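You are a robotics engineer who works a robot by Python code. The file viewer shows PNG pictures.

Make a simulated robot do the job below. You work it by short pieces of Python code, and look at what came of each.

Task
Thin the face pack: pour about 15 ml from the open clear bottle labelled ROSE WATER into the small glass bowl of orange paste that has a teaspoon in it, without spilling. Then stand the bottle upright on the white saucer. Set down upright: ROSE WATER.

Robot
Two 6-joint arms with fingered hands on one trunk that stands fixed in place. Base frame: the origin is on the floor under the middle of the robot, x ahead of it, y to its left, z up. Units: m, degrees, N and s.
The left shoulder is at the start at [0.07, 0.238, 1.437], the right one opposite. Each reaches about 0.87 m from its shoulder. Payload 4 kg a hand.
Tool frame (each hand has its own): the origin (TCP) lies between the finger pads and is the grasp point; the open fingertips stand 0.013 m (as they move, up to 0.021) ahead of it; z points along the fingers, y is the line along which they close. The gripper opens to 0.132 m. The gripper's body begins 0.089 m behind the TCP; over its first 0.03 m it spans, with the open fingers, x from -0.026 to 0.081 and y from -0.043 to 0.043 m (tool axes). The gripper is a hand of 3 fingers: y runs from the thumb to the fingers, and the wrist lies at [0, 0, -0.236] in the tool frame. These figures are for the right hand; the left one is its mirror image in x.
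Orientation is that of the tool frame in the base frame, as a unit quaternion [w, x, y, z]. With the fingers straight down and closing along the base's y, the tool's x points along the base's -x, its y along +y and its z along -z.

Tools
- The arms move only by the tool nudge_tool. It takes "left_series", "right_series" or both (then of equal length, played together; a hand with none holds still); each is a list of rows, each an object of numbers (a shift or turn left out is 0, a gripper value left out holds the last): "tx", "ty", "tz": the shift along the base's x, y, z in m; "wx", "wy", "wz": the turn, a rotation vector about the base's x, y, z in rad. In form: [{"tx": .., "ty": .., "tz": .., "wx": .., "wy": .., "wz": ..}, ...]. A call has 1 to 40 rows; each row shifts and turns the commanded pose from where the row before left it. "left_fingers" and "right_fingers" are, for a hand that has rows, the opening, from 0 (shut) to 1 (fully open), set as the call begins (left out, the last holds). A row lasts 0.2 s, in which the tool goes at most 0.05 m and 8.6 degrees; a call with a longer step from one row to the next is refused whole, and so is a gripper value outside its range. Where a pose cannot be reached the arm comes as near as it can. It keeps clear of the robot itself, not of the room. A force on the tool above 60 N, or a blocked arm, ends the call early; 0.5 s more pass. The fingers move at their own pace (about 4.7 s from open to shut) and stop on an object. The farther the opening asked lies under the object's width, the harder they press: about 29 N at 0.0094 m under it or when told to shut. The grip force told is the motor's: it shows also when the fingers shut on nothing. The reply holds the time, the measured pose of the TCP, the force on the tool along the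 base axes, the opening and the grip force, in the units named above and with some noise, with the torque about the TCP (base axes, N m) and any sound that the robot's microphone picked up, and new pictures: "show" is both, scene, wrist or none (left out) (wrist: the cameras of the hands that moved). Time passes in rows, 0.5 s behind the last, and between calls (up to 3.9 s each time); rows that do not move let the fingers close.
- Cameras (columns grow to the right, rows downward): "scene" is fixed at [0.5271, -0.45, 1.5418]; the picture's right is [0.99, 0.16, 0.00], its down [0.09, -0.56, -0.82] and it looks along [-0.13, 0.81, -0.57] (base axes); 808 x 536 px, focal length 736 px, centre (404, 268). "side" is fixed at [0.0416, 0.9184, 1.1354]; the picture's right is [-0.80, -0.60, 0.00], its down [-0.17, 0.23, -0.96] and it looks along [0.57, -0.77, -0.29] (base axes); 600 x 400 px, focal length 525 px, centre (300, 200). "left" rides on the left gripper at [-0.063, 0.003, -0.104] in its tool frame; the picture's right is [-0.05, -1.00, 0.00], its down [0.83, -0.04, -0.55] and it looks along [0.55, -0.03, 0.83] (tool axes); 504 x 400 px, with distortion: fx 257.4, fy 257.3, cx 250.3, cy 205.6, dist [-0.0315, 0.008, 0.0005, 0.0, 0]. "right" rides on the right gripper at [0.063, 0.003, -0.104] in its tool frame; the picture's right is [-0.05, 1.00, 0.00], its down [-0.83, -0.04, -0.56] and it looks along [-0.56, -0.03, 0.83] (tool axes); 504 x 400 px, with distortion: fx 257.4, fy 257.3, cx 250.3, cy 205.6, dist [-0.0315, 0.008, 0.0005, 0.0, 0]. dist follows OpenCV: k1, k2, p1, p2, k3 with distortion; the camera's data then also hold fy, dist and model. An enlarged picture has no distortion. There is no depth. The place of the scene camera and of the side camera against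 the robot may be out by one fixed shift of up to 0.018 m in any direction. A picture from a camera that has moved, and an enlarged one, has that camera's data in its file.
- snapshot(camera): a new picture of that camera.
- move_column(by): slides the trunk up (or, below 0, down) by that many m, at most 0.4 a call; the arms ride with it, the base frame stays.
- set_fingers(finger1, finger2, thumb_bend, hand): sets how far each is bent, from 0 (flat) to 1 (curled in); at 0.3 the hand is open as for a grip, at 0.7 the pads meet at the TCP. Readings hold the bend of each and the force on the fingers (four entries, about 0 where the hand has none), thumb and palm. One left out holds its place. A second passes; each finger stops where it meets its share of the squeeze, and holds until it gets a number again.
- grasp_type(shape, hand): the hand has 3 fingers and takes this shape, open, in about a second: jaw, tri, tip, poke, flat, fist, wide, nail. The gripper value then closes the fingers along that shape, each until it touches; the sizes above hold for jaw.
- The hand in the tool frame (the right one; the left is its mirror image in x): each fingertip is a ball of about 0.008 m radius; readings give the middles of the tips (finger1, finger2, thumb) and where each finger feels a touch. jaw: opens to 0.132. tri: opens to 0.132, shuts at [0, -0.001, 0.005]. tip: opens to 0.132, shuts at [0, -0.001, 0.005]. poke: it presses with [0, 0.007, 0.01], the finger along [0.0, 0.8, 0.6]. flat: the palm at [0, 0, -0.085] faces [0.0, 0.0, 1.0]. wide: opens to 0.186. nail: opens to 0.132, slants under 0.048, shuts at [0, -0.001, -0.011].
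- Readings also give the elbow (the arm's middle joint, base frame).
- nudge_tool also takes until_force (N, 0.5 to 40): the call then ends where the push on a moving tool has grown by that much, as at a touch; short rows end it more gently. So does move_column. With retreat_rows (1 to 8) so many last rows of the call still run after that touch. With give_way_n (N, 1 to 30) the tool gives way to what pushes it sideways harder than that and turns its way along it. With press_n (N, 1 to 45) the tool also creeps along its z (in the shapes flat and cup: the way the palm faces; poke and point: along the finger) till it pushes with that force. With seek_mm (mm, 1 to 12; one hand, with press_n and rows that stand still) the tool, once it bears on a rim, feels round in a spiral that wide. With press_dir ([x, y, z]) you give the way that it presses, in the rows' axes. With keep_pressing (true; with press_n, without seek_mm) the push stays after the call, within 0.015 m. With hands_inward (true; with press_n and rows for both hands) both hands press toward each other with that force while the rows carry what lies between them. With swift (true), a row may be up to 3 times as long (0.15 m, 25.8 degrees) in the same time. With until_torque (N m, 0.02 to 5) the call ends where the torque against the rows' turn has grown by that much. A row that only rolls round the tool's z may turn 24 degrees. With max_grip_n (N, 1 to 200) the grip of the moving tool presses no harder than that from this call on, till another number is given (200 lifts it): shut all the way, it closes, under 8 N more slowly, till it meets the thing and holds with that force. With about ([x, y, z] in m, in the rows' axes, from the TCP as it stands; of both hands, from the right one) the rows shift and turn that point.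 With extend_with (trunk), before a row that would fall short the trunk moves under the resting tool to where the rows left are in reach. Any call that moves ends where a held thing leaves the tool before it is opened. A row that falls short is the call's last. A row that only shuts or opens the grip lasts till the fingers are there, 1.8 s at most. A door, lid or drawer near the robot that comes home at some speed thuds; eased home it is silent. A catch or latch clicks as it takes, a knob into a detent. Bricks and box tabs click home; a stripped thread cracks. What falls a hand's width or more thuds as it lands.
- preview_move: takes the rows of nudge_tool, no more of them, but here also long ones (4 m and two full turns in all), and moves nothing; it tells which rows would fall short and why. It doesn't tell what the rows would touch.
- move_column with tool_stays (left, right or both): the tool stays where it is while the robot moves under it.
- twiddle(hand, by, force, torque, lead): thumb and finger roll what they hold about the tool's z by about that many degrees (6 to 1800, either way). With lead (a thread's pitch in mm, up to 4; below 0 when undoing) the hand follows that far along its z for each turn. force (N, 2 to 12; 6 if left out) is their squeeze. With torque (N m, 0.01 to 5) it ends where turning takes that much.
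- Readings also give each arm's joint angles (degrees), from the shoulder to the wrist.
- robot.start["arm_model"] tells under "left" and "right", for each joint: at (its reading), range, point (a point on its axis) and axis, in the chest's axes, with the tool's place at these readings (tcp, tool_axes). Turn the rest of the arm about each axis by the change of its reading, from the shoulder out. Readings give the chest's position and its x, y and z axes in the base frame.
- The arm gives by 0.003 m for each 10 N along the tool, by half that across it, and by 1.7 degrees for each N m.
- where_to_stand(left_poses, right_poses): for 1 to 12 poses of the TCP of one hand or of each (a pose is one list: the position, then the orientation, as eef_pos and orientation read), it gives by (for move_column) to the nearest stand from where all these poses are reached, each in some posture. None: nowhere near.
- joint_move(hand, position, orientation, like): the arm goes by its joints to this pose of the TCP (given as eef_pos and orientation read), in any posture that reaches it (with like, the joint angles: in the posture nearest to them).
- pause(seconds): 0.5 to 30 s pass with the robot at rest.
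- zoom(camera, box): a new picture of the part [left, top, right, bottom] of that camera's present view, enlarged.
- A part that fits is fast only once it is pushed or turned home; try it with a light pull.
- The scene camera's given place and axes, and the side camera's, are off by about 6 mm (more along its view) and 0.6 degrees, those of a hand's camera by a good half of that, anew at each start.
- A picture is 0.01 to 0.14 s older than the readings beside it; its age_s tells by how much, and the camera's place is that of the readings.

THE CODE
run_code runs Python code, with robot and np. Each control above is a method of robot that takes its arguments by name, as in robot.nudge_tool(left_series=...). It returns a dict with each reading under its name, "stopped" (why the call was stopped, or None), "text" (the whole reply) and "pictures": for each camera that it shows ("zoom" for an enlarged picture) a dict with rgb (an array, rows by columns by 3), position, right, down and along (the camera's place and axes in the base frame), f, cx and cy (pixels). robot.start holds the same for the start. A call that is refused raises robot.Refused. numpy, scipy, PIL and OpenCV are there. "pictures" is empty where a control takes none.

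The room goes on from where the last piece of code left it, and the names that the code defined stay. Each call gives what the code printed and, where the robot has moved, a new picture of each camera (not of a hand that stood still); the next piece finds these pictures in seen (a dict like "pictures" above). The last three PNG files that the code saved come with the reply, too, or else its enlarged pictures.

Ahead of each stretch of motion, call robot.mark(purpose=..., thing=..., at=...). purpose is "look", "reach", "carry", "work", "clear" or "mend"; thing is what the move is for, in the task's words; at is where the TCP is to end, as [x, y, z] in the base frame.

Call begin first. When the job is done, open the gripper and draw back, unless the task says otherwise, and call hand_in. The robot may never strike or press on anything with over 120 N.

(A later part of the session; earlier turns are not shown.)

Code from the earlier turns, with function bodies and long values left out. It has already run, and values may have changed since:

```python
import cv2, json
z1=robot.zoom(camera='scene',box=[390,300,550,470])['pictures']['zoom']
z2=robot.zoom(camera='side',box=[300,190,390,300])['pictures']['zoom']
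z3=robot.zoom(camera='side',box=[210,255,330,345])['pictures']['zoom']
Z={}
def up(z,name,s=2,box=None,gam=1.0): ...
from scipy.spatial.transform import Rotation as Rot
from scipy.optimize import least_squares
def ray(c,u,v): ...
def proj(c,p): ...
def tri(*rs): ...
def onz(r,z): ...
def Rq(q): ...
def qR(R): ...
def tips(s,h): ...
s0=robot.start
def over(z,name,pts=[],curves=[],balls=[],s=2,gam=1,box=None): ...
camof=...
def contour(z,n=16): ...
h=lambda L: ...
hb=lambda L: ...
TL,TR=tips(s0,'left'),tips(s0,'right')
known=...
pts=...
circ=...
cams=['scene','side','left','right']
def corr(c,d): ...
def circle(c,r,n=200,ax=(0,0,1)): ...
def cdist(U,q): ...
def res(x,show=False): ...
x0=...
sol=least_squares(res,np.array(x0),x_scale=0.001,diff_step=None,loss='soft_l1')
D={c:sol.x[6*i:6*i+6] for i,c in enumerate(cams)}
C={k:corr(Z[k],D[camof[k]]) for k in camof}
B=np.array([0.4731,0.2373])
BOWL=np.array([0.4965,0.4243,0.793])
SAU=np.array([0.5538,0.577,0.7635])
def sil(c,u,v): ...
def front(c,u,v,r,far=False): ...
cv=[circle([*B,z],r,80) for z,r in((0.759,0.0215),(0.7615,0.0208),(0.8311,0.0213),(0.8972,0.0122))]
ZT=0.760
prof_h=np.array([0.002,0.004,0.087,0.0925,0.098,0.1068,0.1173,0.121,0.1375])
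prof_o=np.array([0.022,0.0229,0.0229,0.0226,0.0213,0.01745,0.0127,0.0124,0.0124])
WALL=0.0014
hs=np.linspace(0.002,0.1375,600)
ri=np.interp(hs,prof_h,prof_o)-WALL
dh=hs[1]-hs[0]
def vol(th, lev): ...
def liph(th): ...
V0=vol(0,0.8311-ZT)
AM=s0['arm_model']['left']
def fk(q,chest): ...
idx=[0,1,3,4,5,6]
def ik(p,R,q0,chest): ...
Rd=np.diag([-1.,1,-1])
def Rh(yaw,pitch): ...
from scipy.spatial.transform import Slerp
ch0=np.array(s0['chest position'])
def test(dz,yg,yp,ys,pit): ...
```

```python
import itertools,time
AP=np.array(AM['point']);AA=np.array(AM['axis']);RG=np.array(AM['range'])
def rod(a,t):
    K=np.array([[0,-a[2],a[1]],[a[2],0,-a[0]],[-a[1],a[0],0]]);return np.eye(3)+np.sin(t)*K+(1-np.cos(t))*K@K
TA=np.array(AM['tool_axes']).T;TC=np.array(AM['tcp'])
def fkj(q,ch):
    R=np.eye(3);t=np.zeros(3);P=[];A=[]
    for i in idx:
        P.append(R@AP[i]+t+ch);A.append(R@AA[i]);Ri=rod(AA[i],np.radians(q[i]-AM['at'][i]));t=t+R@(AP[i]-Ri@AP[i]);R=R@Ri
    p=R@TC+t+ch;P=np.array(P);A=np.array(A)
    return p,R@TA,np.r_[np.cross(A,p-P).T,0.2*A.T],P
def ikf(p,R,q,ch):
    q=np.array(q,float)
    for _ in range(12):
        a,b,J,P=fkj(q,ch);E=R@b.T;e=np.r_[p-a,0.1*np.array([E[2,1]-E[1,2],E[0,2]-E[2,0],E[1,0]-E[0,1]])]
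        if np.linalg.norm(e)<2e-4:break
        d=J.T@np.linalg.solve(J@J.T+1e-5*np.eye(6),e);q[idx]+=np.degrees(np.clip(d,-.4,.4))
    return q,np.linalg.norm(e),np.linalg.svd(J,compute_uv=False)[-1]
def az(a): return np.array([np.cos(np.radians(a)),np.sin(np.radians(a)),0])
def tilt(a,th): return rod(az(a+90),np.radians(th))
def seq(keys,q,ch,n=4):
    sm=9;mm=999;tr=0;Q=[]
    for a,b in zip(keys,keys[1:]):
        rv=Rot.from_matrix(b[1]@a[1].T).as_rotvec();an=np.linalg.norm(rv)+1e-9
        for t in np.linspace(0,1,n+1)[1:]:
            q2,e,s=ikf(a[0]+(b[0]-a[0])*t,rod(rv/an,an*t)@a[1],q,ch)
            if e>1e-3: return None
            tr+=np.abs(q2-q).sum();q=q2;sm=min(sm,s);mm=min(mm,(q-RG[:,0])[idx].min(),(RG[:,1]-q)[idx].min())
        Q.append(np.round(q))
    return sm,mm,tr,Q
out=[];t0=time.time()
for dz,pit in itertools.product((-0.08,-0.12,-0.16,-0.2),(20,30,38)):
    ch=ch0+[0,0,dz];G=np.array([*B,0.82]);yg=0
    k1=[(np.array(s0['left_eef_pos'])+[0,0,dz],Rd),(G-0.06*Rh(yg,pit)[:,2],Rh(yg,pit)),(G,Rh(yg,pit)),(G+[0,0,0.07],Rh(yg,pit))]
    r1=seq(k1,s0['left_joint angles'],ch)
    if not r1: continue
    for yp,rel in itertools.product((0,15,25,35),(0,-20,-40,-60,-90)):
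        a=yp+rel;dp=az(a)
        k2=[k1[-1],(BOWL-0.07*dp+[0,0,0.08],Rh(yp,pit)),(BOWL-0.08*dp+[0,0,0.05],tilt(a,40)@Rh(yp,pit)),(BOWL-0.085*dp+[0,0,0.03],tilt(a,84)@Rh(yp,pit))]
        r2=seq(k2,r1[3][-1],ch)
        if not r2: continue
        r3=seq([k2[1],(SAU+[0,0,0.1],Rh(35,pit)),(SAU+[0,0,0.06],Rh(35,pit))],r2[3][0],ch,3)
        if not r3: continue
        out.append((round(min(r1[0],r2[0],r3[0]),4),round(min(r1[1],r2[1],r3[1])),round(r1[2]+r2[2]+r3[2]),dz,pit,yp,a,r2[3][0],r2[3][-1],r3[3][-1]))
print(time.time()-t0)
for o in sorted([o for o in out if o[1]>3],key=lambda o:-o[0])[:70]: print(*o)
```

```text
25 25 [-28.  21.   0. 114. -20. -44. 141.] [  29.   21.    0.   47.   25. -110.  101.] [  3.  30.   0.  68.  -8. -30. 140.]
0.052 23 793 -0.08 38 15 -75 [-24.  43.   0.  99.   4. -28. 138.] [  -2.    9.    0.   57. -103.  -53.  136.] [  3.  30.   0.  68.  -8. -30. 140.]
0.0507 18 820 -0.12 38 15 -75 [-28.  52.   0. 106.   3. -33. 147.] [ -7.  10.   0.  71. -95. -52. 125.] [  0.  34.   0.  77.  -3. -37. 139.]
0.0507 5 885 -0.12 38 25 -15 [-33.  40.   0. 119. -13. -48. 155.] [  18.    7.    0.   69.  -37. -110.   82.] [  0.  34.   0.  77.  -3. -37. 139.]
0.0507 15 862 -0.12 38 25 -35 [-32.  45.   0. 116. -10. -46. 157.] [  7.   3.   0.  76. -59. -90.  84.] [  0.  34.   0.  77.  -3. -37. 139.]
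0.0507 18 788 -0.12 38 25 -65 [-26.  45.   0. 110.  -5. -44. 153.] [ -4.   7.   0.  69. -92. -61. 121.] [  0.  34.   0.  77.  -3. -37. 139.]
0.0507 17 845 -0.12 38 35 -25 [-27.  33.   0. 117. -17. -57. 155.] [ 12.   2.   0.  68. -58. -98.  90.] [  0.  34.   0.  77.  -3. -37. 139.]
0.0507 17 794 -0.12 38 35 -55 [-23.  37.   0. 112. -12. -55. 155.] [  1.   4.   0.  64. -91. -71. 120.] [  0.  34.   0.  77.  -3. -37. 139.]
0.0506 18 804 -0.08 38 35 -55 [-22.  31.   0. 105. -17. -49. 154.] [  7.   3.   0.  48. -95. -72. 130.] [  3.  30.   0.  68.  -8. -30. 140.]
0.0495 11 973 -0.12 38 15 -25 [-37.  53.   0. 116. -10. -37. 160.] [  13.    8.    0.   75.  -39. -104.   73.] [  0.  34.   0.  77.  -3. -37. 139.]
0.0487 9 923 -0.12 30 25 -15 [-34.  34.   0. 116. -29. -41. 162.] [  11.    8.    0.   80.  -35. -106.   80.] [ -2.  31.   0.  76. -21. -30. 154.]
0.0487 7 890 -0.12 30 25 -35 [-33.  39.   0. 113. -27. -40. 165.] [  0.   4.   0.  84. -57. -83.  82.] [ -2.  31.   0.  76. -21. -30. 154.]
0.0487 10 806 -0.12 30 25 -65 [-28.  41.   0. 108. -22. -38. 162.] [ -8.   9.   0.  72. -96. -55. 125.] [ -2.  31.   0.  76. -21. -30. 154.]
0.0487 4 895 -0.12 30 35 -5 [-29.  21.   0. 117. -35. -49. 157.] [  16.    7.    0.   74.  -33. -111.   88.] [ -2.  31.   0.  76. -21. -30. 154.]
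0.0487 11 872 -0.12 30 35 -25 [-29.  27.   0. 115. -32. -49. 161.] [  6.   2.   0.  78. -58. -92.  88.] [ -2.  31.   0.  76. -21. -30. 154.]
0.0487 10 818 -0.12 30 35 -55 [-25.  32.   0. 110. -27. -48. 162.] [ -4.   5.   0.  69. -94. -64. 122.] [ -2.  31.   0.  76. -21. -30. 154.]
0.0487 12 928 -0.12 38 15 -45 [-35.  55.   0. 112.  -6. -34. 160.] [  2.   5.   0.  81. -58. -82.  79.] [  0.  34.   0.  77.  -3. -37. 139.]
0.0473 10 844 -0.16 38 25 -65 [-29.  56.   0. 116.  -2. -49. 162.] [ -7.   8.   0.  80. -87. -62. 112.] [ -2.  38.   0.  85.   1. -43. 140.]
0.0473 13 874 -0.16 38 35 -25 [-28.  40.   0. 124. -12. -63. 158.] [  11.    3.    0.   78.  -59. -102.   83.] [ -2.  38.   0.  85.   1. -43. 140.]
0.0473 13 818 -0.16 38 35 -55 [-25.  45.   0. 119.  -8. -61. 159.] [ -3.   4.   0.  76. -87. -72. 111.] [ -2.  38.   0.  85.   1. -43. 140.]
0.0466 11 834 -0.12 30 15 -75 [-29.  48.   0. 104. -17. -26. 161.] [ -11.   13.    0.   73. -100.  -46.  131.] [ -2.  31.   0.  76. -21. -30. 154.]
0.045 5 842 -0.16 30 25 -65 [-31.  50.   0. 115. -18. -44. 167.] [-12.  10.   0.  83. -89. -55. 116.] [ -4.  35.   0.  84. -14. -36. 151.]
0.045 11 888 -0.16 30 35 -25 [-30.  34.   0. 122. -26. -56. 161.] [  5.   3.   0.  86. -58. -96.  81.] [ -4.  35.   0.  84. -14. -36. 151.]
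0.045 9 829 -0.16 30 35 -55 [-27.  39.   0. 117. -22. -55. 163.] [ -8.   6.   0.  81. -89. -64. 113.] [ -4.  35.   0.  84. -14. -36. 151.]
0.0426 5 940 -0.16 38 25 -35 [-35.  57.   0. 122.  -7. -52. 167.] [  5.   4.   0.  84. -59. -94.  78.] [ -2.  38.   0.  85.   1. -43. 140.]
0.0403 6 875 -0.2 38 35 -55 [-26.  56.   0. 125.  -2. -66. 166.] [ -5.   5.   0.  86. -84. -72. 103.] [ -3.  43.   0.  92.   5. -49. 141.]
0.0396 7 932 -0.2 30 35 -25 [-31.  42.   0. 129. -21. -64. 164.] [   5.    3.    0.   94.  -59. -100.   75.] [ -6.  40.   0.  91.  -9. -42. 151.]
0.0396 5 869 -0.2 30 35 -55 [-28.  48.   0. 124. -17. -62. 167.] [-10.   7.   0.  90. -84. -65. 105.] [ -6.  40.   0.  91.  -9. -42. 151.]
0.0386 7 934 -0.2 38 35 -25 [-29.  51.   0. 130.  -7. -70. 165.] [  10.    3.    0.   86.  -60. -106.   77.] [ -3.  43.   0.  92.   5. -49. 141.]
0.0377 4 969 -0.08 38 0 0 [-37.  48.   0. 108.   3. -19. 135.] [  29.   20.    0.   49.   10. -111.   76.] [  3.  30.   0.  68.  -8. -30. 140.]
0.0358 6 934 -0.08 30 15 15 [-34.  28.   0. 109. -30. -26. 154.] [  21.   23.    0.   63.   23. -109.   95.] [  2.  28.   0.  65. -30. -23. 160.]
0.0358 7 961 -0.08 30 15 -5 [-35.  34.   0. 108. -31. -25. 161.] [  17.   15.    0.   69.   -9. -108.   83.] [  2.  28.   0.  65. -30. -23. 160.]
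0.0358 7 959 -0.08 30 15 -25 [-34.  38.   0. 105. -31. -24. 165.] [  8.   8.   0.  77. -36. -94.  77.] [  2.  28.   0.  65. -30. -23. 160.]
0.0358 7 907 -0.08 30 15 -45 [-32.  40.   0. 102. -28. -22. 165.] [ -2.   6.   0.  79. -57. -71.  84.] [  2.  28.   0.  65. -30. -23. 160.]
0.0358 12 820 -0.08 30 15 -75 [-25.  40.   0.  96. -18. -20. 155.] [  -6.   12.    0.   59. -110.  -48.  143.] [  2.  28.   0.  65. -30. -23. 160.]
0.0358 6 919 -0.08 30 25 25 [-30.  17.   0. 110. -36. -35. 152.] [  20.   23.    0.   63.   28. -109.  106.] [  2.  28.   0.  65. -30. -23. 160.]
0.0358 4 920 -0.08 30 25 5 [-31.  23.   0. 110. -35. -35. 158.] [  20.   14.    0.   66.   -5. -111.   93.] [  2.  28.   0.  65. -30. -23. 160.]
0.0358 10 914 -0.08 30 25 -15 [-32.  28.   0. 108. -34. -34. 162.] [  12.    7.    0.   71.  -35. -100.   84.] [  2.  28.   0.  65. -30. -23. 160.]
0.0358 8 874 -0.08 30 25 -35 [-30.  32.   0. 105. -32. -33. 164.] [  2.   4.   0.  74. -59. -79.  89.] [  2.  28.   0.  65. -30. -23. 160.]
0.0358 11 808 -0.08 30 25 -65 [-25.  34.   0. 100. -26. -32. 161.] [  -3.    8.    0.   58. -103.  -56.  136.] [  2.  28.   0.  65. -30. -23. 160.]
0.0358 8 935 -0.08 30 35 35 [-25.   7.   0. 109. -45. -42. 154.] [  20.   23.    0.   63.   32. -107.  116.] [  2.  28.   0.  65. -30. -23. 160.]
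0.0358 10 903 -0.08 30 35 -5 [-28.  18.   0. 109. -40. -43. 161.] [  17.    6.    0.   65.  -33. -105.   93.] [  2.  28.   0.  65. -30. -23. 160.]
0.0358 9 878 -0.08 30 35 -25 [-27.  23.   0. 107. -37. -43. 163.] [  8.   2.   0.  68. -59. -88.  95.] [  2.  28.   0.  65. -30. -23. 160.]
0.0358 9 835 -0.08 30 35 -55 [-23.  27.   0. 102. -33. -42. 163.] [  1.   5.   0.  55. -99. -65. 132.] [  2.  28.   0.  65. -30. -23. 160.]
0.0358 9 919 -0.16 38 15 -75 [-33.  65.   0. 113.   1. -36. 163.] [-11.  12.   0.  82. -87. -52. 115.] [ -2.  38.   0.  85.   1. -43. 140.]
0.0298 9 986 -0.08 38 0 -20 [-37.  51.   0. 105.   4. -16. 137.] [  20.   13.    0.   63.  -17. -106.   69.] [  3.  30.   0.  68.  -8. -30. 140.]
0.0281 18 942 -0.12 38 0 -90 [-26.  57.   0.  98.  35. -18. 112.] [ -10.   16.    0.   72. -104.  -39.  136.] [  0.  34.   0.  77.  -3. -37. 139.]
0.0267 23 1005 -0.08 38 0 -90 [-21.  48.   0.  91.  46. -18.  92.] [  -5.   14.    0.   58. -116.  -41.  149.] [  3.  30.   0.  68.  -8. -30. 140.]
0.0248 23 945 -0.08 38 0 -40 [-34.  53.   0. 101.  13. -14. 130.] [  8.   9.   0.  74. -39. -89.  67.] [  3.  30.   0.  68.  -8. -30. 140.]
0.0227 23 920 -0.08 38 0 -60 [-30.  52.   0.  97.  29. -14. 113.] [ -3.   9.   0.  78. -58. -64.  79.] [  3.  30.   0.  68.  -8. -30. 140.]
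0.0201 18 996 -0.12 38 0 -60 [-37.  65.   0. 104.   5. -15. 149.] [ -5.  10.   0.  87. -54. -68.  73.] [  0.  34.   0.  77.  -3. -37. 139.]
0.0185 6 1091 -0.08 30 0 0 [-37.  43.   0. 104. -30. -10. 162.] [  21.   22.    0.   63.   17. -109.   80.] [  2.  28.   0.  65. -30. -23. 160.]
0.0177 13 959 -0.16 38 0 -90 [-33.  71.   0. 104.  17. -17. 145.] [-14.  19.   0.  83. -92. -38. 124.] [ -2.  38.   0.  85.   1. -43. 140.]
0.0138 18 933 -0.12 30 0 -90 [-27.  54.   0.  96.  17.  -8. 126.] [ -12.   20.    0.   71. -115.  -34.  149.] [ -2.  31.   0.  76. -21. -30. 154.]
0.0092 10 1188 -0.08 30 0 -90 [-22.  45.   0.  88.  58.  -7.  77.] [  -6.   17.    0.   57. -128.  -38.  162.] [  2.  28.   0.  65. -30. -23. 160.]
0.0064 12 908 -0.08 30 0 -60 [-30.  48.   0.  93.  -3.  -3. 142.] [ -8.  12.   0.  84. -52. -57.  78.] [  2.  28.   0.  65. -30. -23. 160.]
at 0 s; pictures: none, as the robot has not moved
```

```python
G=np.array([*B,0.815])
for dz,pit,yg,yp,a in [(-0.08,32,0,25,8),(-0.08,32,5,25,5),(-0.07,34,0,25,5),(-0.08,30,0,25,0),(-0.06,35,0,25,5),(-0.06,35,3,28,8),(-0.07,33,0,30,5),(-0.05,35,0,25,5)]:
    ch=ch0+[0,0,dz];dp=az(a)
    k=[(np.array(s0['left_eef_pos'])+[0,0,dz],Rd),(G-0.08*Rh(yg,pit)[:,2],Rh(yg,pit)),(G,Rh(yg,pit)),(G+[-0.01,0,0.08],Rh(yg,pit)),(BOWL-0.075*dp+[0,0,0.09],Rh(yp,pit)),(BOWL-0.08*dp+[0,0,0.05],tilt(a,40)@Rh(yp,pit)),(BOWL-0.09*dp+[0,0,0.03],tilt(a,84)@Rh(yp,pit)),(BOWL-0.075*dp+[0,0,0.07],Rh(yp,pit)),(SAU+[0,0,0.1],Rh(32,pit)),(SAU+[0,0,0.055],Rh(32,pit))]
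    r=seq(k,s0['left_joint angles'],ch,8);print(dz,pit,yg,yp,a,r[:3]);print(np.array(r[3])[[1,3,5,8]])
Z['bw0']=robot.zoom(camera='side',box=[207,270,307,337])['pictures']['zoom']
Z['bc0']=robot.zoom(camera='scene',box=[400,298,535,388])['pictures']['zoom']
up(Z['bw0'],'a.png',2);up(Z['bc0'],'b.png',2)
```

```text
-0.08 32 0 25 8 (np.float64(0.03623099454223472), np.float64(2.84976067987877), np.float64(1247.7225919137845))
[[ -22.   -0.    0.   98.    0.  -17.   90.]
 [ -32.   24.    0.  113.  -30.  -38.  154.]
 [  21.   15.    0.   63.   -1. -112.   94.]
 [   2.   29.    0.   65.  -21.  -21.  151.]]
-0.08 32 5 25 5 (np.float64(0.03623099454223475), np.float64(3.3683646889633536), np.float64(1279.794987272999))
[[ -22.   -3.    0.   97.  -16.  -18.  105.]
 [ -33.   25.    0.  113.  -30.  -38.  155.]
 [  21.   14.    0.   64.   -5. -112.   93.]
 [   2.   29.    0.   65.  -21.  -21.  151.]]
-0.07 34 0 25 5 (np.float64(0.03686655827413875), np.float64(4.985784384892796), np.float64(1228.6455594531278))
[[ -22.   -0.    0.   96.    0.  -19.   90.]
 [ -32.   25.    0.  112.  -27.  -39.  152.]
 [  23.   14.    0.   58.   -6. -110.   93.]
 [   3.   29.    0.   62.  -17.  -21.  146.]]
-0.08 30 0 25 0 (np.float64(0.031772819219722574), np.float64(5.506681306905733), np.float64(1273.5485469818886))
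[[ -23.   -0.    0.   96.    0.  -14.   90.]
 [ -33.   26.    0.  112.  -34.  -36.  159.]
 [  18.   12.    0.   68.  -13. -109.   90.]
 [   1.   28.    0.   64.  -29.  -19.  158.]]
-0.06 35 0 25 5 (np.float64(0.03515932595541227), np.float64(7.042064728438007), np.float64(1222.50106804836))
[[ -21.   -0.    0.   95.    0.  -19.   90.]
 [ -31.   24.    0.  110.  -26.  -38.  151.]
 [  25.   13.    0.   53.   -6. -108.   93.]
 [   4.   28.    0.   60.  -16.  -20.  144.]]
-0.06 35 3 28 8 (np.float64(0.03515932595541224), np.float64(6.697978454095335), np.float64(1232.2280149996109))
[[ -21.   -2.    0.   94.   -9.  -19.   98.]
 [ -30.   21.    0.  111.  -28.  -41.  151.]
 [  26.   13.    0.   52.   -5. -108.   96.]
 [   4.   28.    0.   60.  -16.  -20.  144.]]
-0.07 33 0 30 5 (np.float64(0.03461908630615776), np.float64(5.452997464272471), np.float64(1220.2878857398998))
[[ -22.   -0.    0.   96.    0.  -17.   90.]
 [ -30.   20.    0.  112.  -32.  -42.  154.]
 [  22.   12.    0.   59.  -12. -110.   95.]
 [   3.   28.    0.   62.  -20.  -20.  149.]]
-0.05 35 0 25 5 (np.float64(0.031027954306180612), np.float64(9.326943865691945), np.float64(1228.8765995676029))
[[ -20.   -0.    0.   92.    0.  -17.   90.]
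 [ -30.   23.    0.  108.  -27.  -36.  151.]
 [  26.   13.    0.   50.   -7. -106.   93.]
 [   5.   27.    0.   57.  -18.  -18.  146.]]
at 0 s; pictures: a.png, b.png
```

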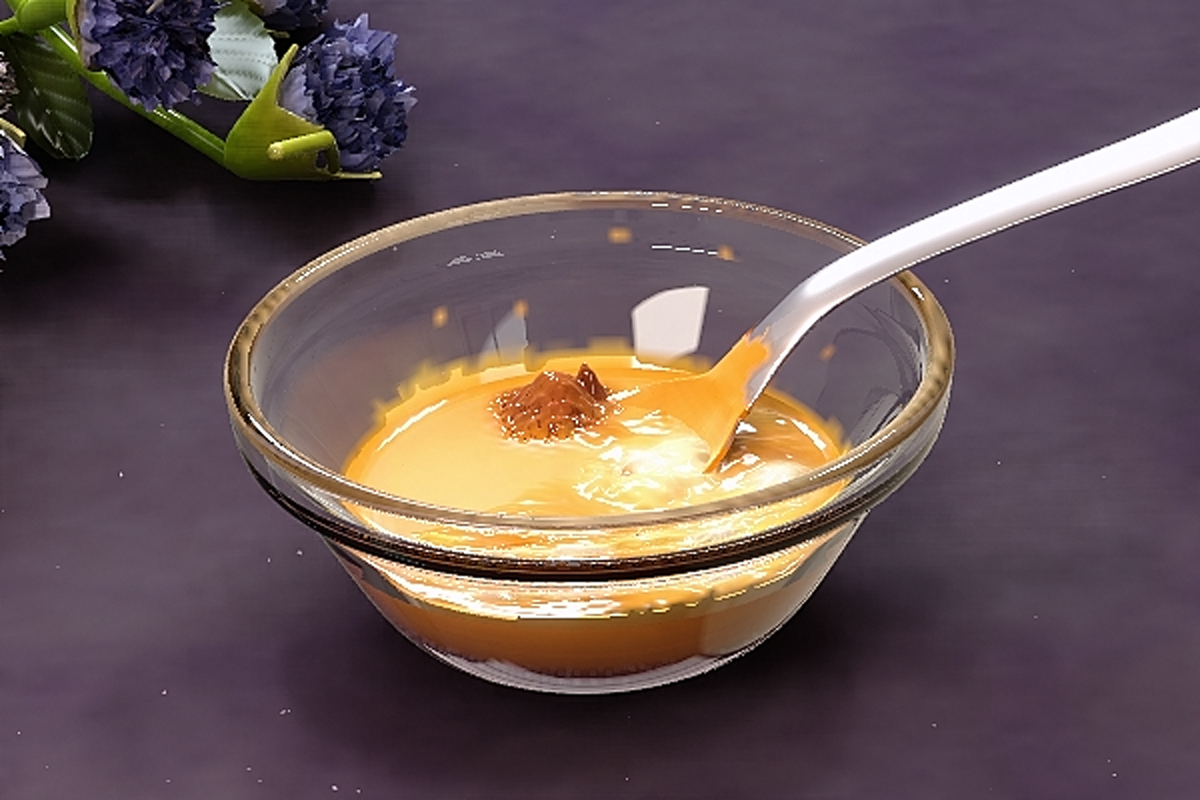

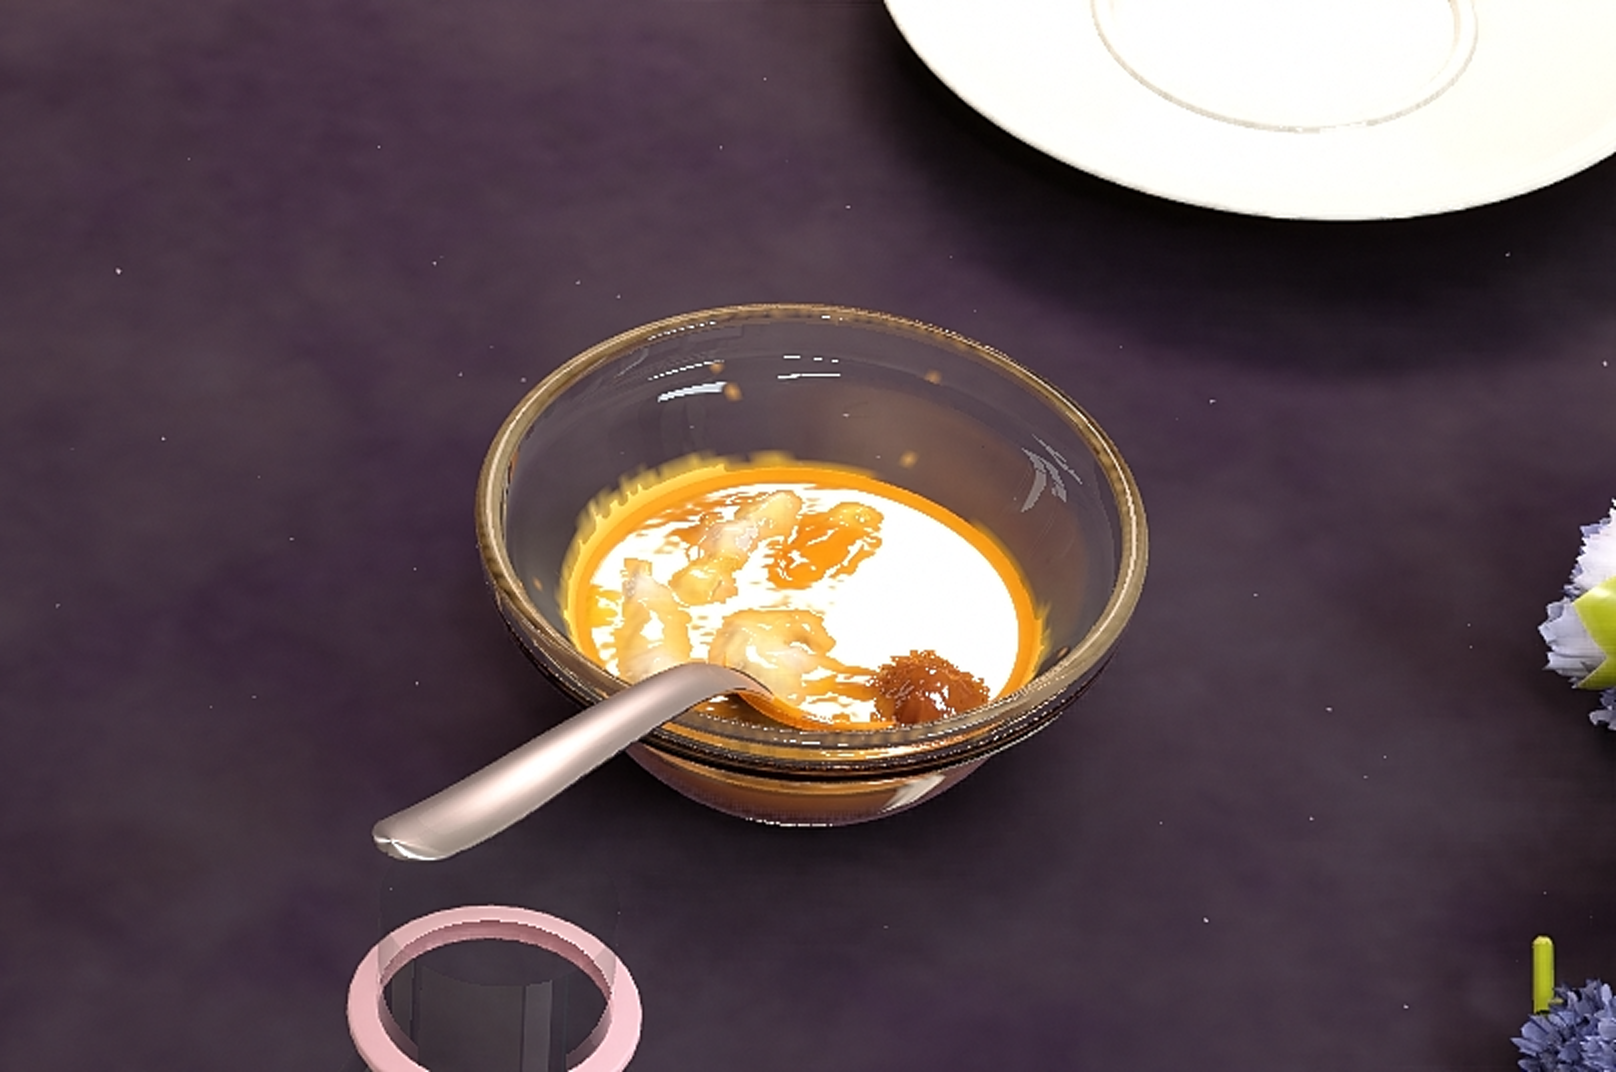

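```python
from scipy.interpolate import CubicSpline, PchipInterpolator
PIT=34
def pose(s): return np.array(s['left_eef_pos']),Rq(s['left_orientation'])
def rows(p,R,path):
    out=[]
    for p2,R2 in path:
        w=Rot.from_matrix(R2@R.T).as_rotvec();d=p2-p
        out.append(dict(zip(('tx','ty','tz','wx','wy','wz'),map(float,np.r_[d,w]))));p,R=p2,R2
    return out
def ease(n): t=np.linspace(0,1,n+1)[1:]; return t*t*(3-2*t)
def slerp(A,Bm,t): return Rot.from_rotvec(t*Rot.from_matrix(Bm@A.T).as_rotvec()).as_matrix()@A
def bez(P,t):
    P=[np.array(p,float) for p in P]
    while len(P)>1: P=[a+(b-a)*t for a,b in zip(P,P[1:])]
    return P[0]
RG0=Rh(0,PIT);PRE=G-0.06*RG0[:,2]
robot.mark(purpose='reach',thing='ROSE WATER bottle',at=list(map(float,G)))
s=robot.move_column(by=-0.065)
p,R=pose(s);print(p,s['chest position'])
path=[(bez([p,[0.385,0.36,0.95],PRE-0.06*RG0[:,2],PRE],t),slerp(R,RG0,t)) for t in ease(18)]
rw=rows(p,R,path)
pv=robot.preview_move(left_series=rw);print(pv['text'])
q=s['left_joint angles'];ch=np.array(s['chest position'])
for a,b in path:
    q,e,sv=ikf(a,b,q,ch);print(a,np.round(q),round(e,4))
```

```text
[0.4122 0.461  0.9529] [0.0033, 0.0002, 1.3727]
every row is in reach
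left fingertips at the last pose, as now bent (base frame): [[0.432, 0.31, 0.857], [0.419, 0.31, 0.837], [0.425, 0.161, 0.847]]
[0.4115 0.4583 0.9528] [ -2.  52.   0. 102.  52. -96. 100.] 0.0
[0.4095 0.4505 0.9524] [ -4.  53.   0. 105.  53. -94. 102.] 0.0
[0.4064 0.4383 0.9512] [ -7.  54.   0. 108.  52. -90. 104.] 0.0
[0.4027 0.422  0.9489] [-10.  54.   0. 112.  51. -86. 108.] 0.0
[0.3988 0.4025 0.945 ] [-14.  54.   0. 117.  48. -82. 112.] 0.0
[0.395  0.3806 0.9393] [-18.  51.   0. 121.  43. -79. 114.] 0.0001
[0.3919 0.3573 0.9317] [-21.  46.   0. 124.  35. -77. 115.] 0.0001
[0.3897 0.3338 0.9226] [-24.  38.   0. 126.  26. -74. 113.] 0.0
[0.3889 0.3113 0.9122] [-27.  29.   0. 127.  18. -70. 108.] 0.0
[0.3897 0.2908 0.9012] [-29.  20.   0. 127.  11. -64. 103.] 0.0
[0.3922 0.2734 0.8902] [-31.  13.   0. 125.   6. -56.  99.] 0.0
[0.3962 0.2595 0.8798] [-33.   7.   0. 122.   3. -48.  95.] 0.0
[0.4014 0.2494 0.8705] [-33.   4.   0. 119.   1. -40.  93.] 0.0
[0.4074 0.2429 0.8627] [-33.   2.   0. 116.   1. -34.  91.] 0.0
[0.4133 0.2393 0.8565] [-33.   1.   0. 113.   0. -28.  90.] 0.0
[0.4185 0.2377 0.8521] [-32.   0.   0. 110.   0. -24.  90.] 0.0
[0.422  0.2373 0.8495] [-32.   0.   0. 108.   0. -21.  90.] 0.0001
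[0.4234 0.2373 0.8486] [-32.   0.   0. 108.   0. -20.  90.] 0.0
at 1 s; pictures: scene, right, left, side
```

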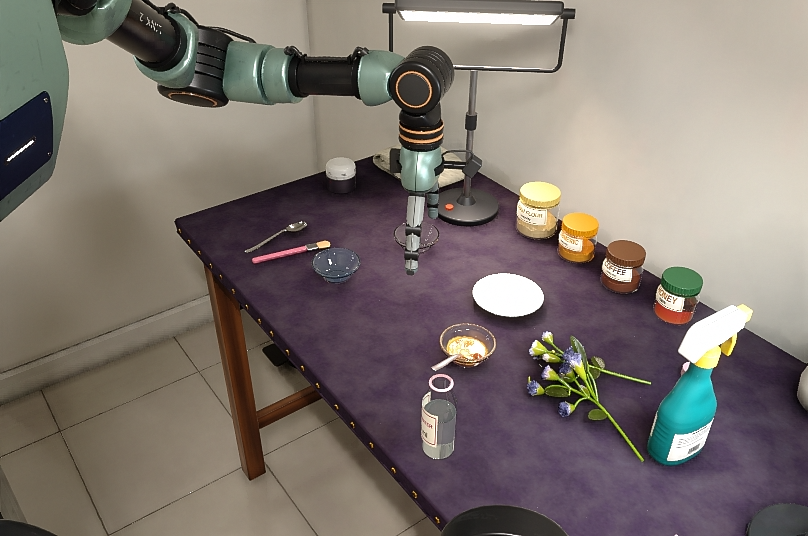

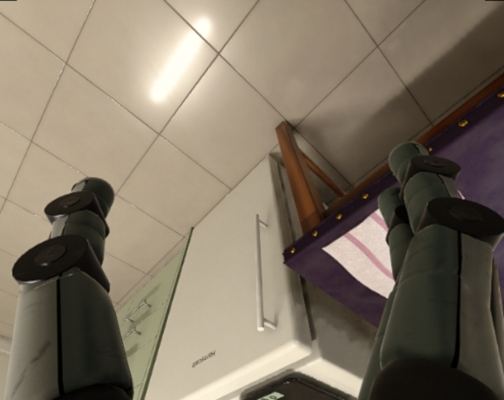

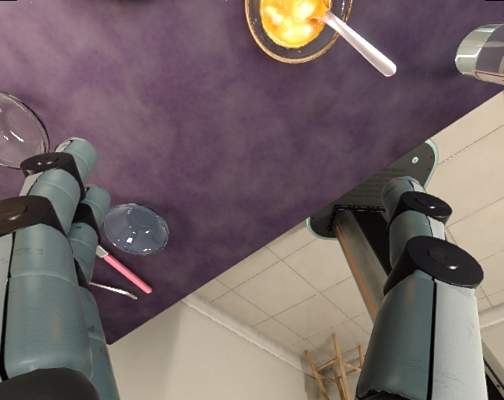

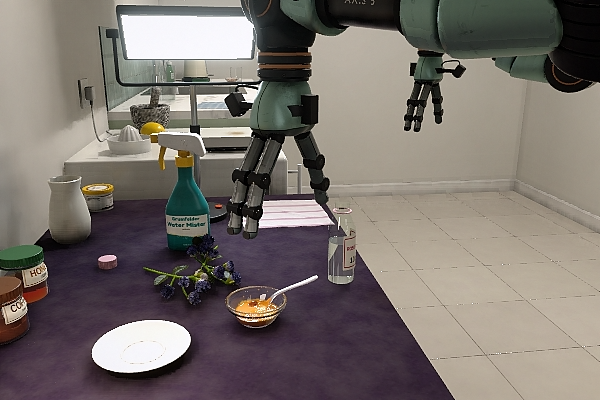

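```python
Z['cb0']=robot.zoom(camera='scene',box=[365,362,515,462])['pictures']['zoom']
s=robot.nudge_tool(left_series=rw,left_fingers=0.65)
def rep(s):
    p,R=pose(s);print(s['time_s'],s['stopped'],p,'F',s['left_ft_force'],'M',s['left_moment'],'gap',s['left_finger_gap'],s['left_gripper_force'],s['left_finger forces'],s['left_joint angles'],s['chest position'])
rep(s);print(s['left_fingertips'],np.degrees(Rot.from_matrix(pose(s)[1]@RG0.T).as_rotvec()))
def zm(cam,box): return corr(robot.zoom(camera=cam,box=[int(b) for b in box])['pictures']['zoom'],D[cam])
L=robot.snapshot(camera='left')['pictures']['left']
cv=[circle([*B,z],r,60) for z,r in((0.7625,0.0212),(0.8311,0.0213),(0.8821,0.0157),(0.8975,0.0124))]
over(L,'a.png',curves=cv)
over(corr(Z['cb0'],D['scene']),'b.png',curves=cv,gam=0.7,box=[250,0,560,536])
```

```text
5.8 None [0.4217 0.235  0.8483] F [0.0, -0.3, -0.3] M [-0.04, 0.03, -0.02] gap 0.0839 0.0 [0.1, 0.1, 0.0, 0.1, 0.0, 0.0] [-32.3, -0.6, 0.0, 108.5, -0.7, -20.2, 89.9] [0.0021, 0.0005, 1.3735]
[[-0.0116, 0.0494, 0.0058], [0.012, 0.0503, 0.0062], [-0.0003, -0.0517, 0.0039]] [0.2024 0.0505 0.1076]
at 6 s; pictures: scene, left, side, a.png, b.png
```

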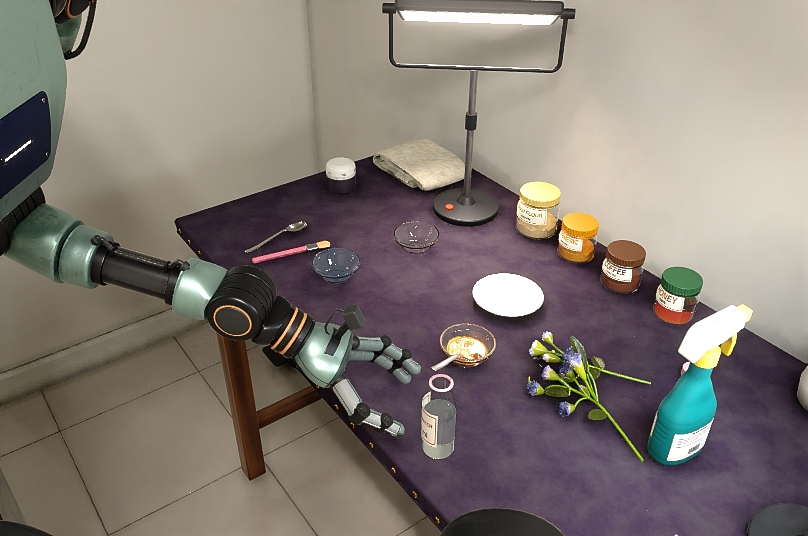

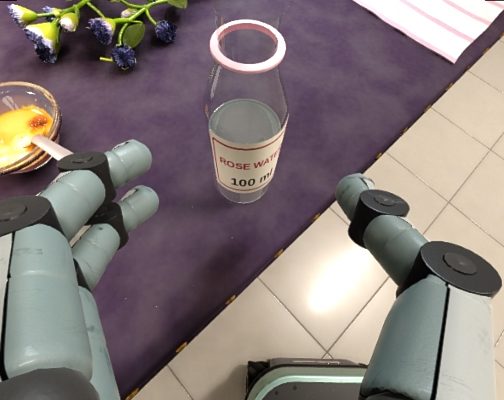

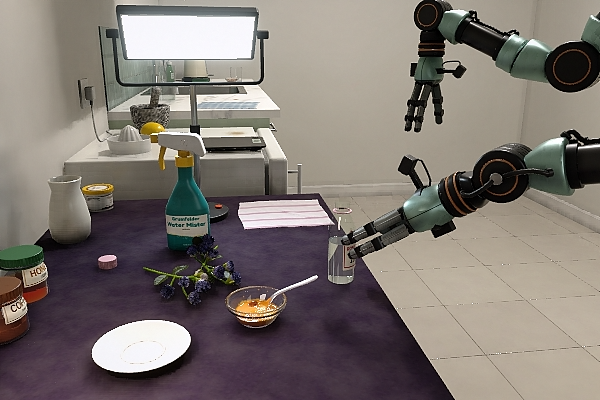

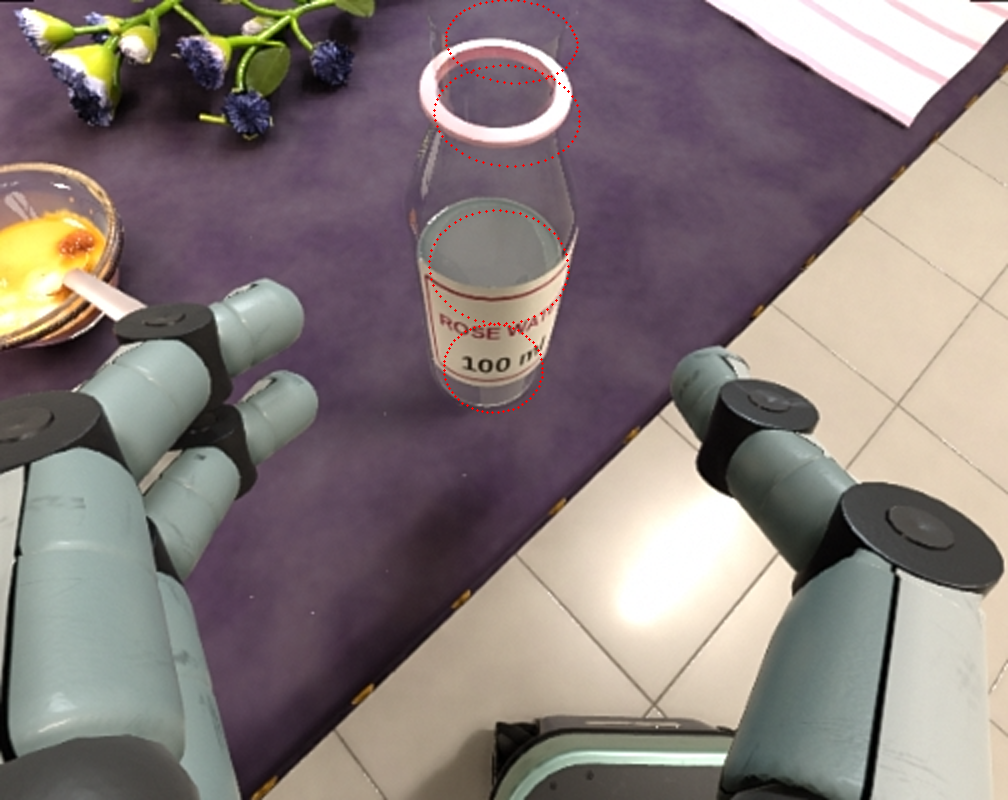

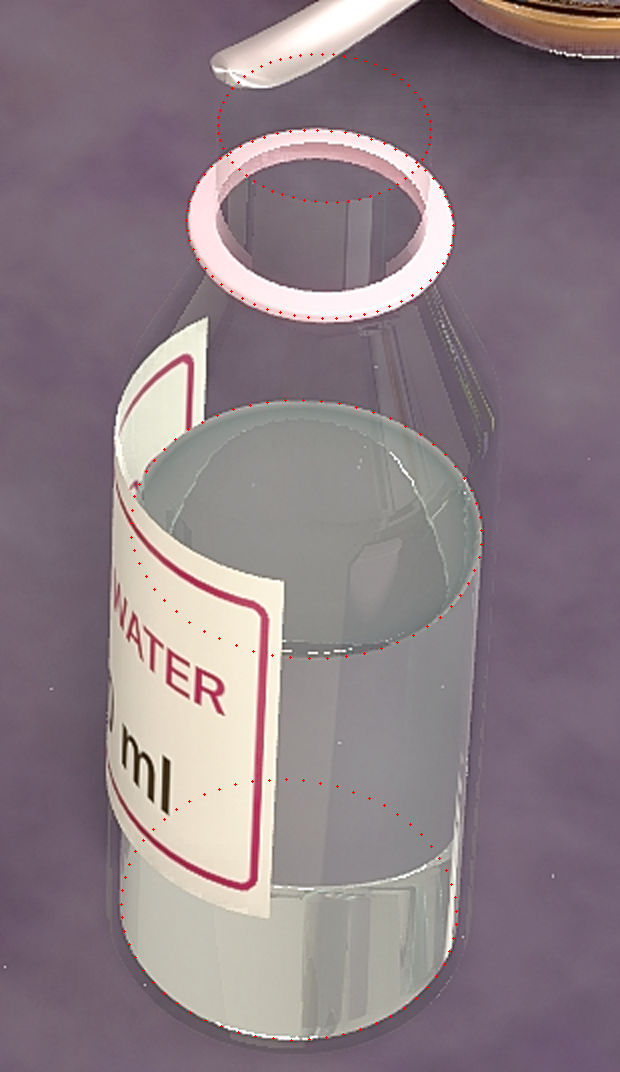

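```python
r=robot.snapshot(camera='left');print(r['text'])
T=tips(s,'left')
a=zm('side',[300,205,410,280]);b=zm('scene',[320,340,485,450])
over(a,'a.png',pts=T,balls=[(t,0.008) for t in T],gam=0.8);over(b,'b.png',pts=T,balls=[(t,0.008) for t in T],gam=0.8,s=2)
over(L,'c.png',pts=T,balls=[(t,0.008) for t in T])
```

```text
taken
at 6 s; pictures: a.png, b.png, c.png
```

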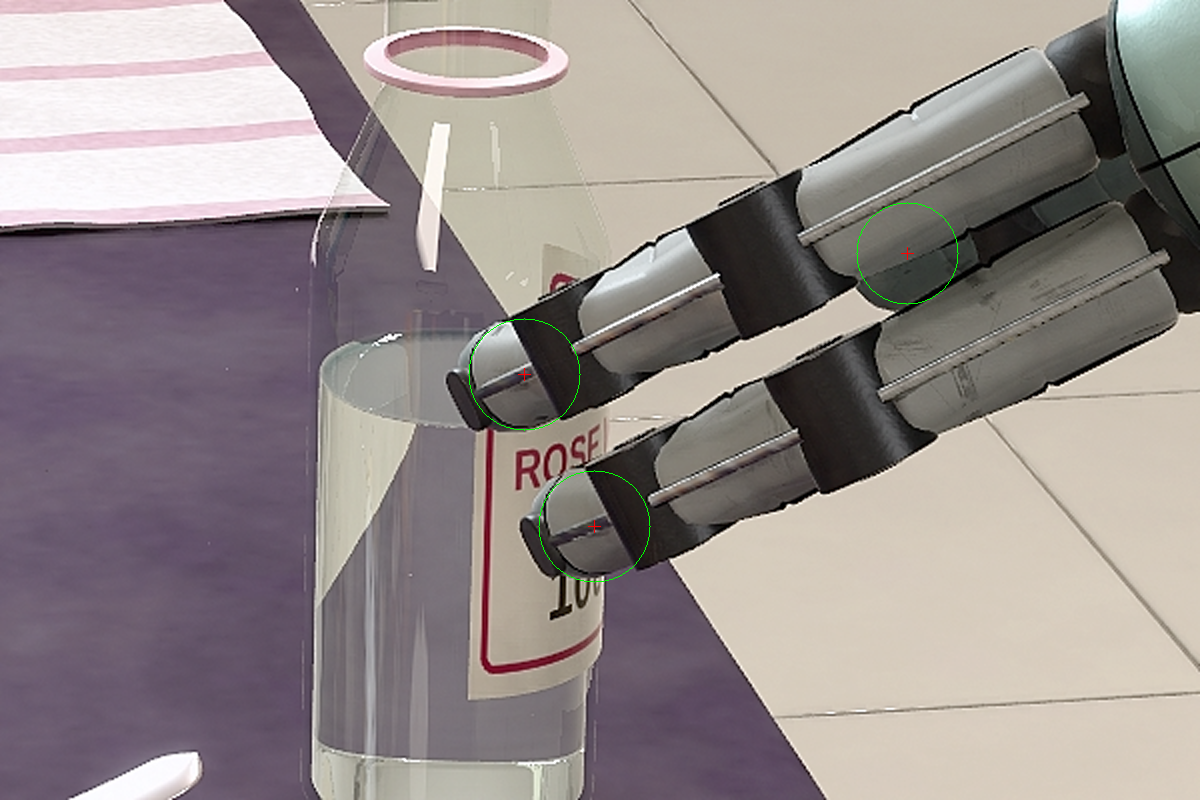

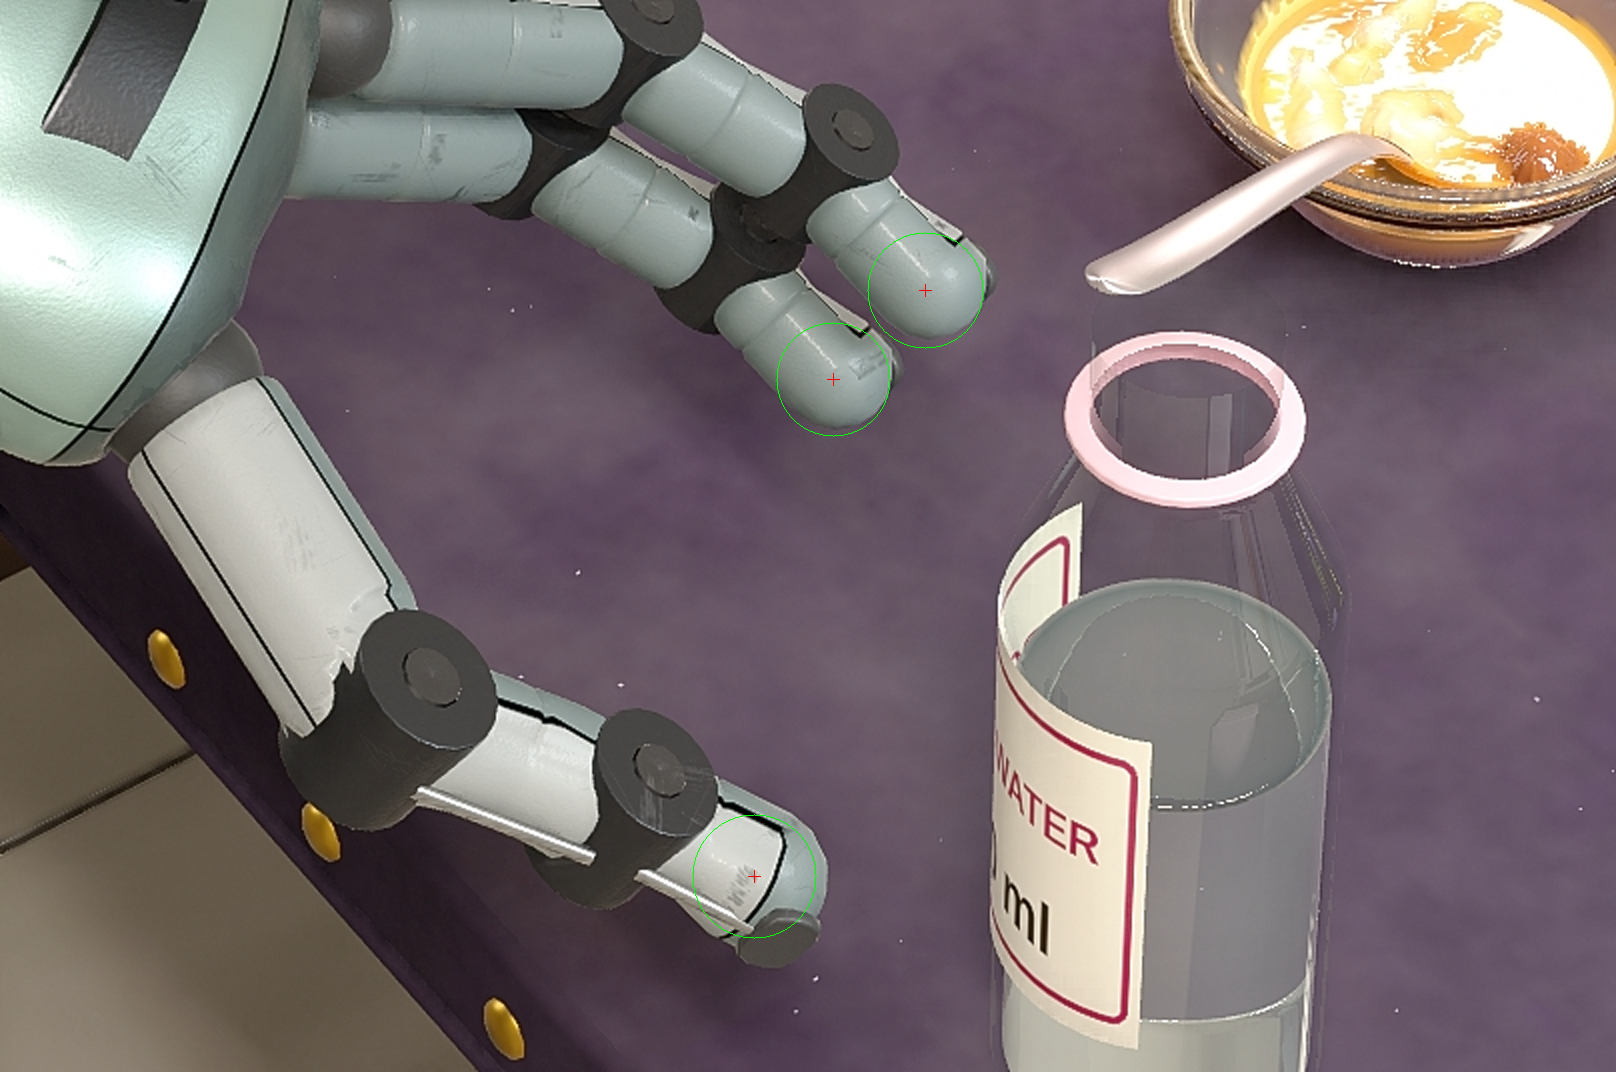

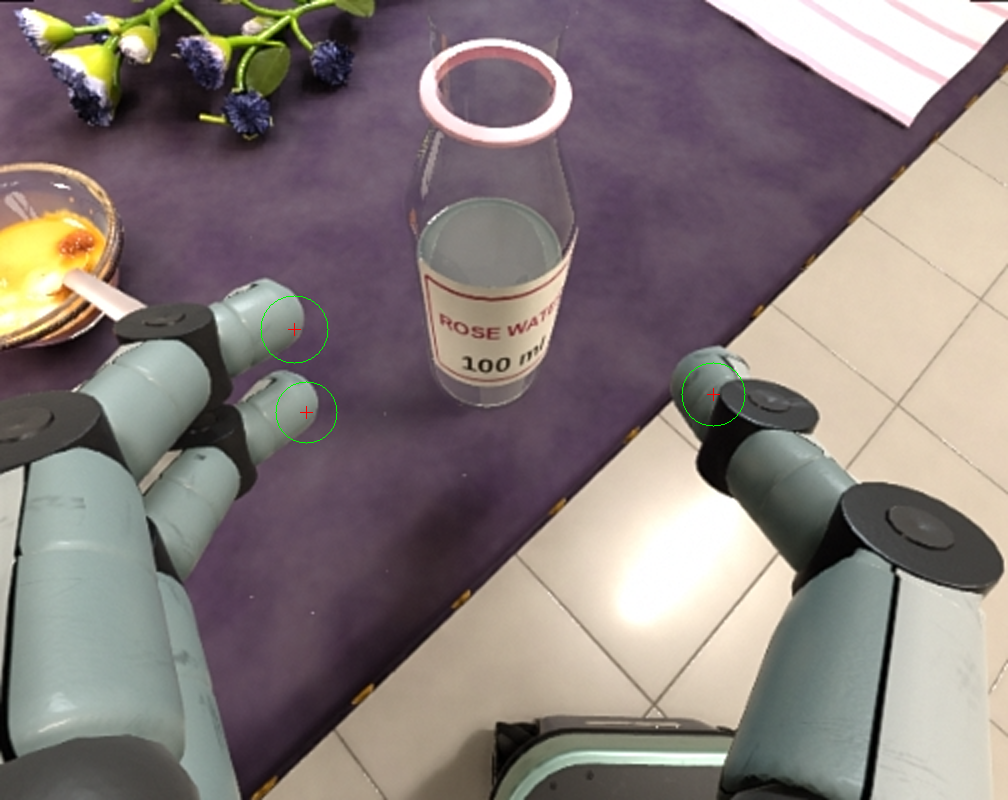

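```python
GT=G+0.0035*RG0[:,2]+[0,0.0003,0]
p,R=pose(s);p=(p+PRE)/2
s=robot.nudge_tool(left_series=rows(p,RG0,[(p+(GT-p)*t,RG0) for t in ease(7)]),left_fingers=0.52)
rep(s);p,R=pose(s);print(GT-p)
if np.linalg.norm(GT-p)<0.003:
    s=robot.nudge_tool(left_series=[{'tx':0}]*4,left_fingers=0.0,max_grip_n=15)
    rep(s);print(s['text'])
a=zm('side',[285,200,420,290]);b=zm('scene',[350,355,515,465])
over(a,'a.png',curves=cv,gam=0.8);over(b,'b.png',curves=cv,gam=0.8,box=[150,0,650,536])
```

```text
7.5 None [0.475  0.2375 0.8131] F [-0.8, -0.7, -0.5] M [0.0, 0.0, -0.01] gap 0.0682 0.1 [0.0, 0.1, 0.1, 0.0, 0.1, 0.0] [-21.2, 0.0, 0.0, 95.1, -0.7, -17.7, 90.6] [0.0025, 0.0005, 1.3735]
[ 0.001   0.0001 -0.0001]
9.9 None [0.4749 0.2372 0.8133] F [-0.3, -0.2, 0.7] M [0.03, 0.0, 0.01] gap 0.0383 10.5 [3.9, 5.4, 0.0, 0.0, 9.4, 0.0] [-21.2, -0.1, 0.0, 95.1, -0.8, -17.9, 90.6] [0.0024, 0.0005, 1.3735]
time_s: 9.9
left_eef_pos: [0.4749, 0.2372, 0.8133]
left_orientation: [0.47, 0.0, 0.883, 0.002]
left_ft_force: [-0.3, -0.2, 0.7]
left_mean force: [0.25, -0.01, 0.03]
left_moment: [0.03, 0.0, 0.01]
left_finger_gap: 0.0383
left_gripper_force: 10.5
left_shape: jaw
left_bend: [0.6, 0.58, 0.58]
left_finger forces: [3.9, 5.4, 0.0, 0.0, 9.4, 0.0]
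left_fingertips: [[-0.0123, 0.0249, 0.0053], [0.0121, 0.0261, 0.0045], [-0.0009, -0.0291, 0.004]]
left_touch: [[-0.0104, 0.0183, 0.0027], [0.0111, 0.0221, 0.0059], [0.0006, -0.0221, 0.0042]]
left_joint angles: [-21.2, -0.1, 0.0, 95.1, -0.8, -17.9, 90.6]
left_elbow: [-0.0181, 0.2367, 1.0625]
right_eef_pos: [0.5445, -0.2373, 0.9663]
right_orientation: [-0.001, 0.0, 1.0, -0.001]
right_ft_force: [0.1, 0.0, -0.6]
right_mean force: [-0.14, 0.06, 0.16]
right_moment: [0.0, 0.03, -0.02]
right_finger_gap: 0.1319
right_gripper_force: 0.1
right_shape: jaw
right_bend: [0.3, 0.3, 0.3]
right_finger forces: [0.1, 0.0, 0.0, 0.0, 0.0, 0.1]
right_fingertips: [[0.0124, 0.0742, 0.0052], [-0.0118, 0.0741, 0.0051], [-0.0003, -0.0748, 0.0044]]
right_joint angles: [27.0, -0.1, 0.0, 87.2, -0.1, -114.3, -90.1]
right_elbow: [0.2402, -0.2363, 1.1009]
left joints allow a turn about the tool's z of: [260.0, -80.0]
trunk travel left (down, up): [-0.818, 0.122]
chest position: [0.0024, 0.0005, 1.3735]
chest axes: [[1.0, 0.0, -0.0019], [0.0, 1.0, 0.0], [0.0019, 0.0, 1.0]]
at 10 s; pictures: scene, left, side, a.png, b.png
```

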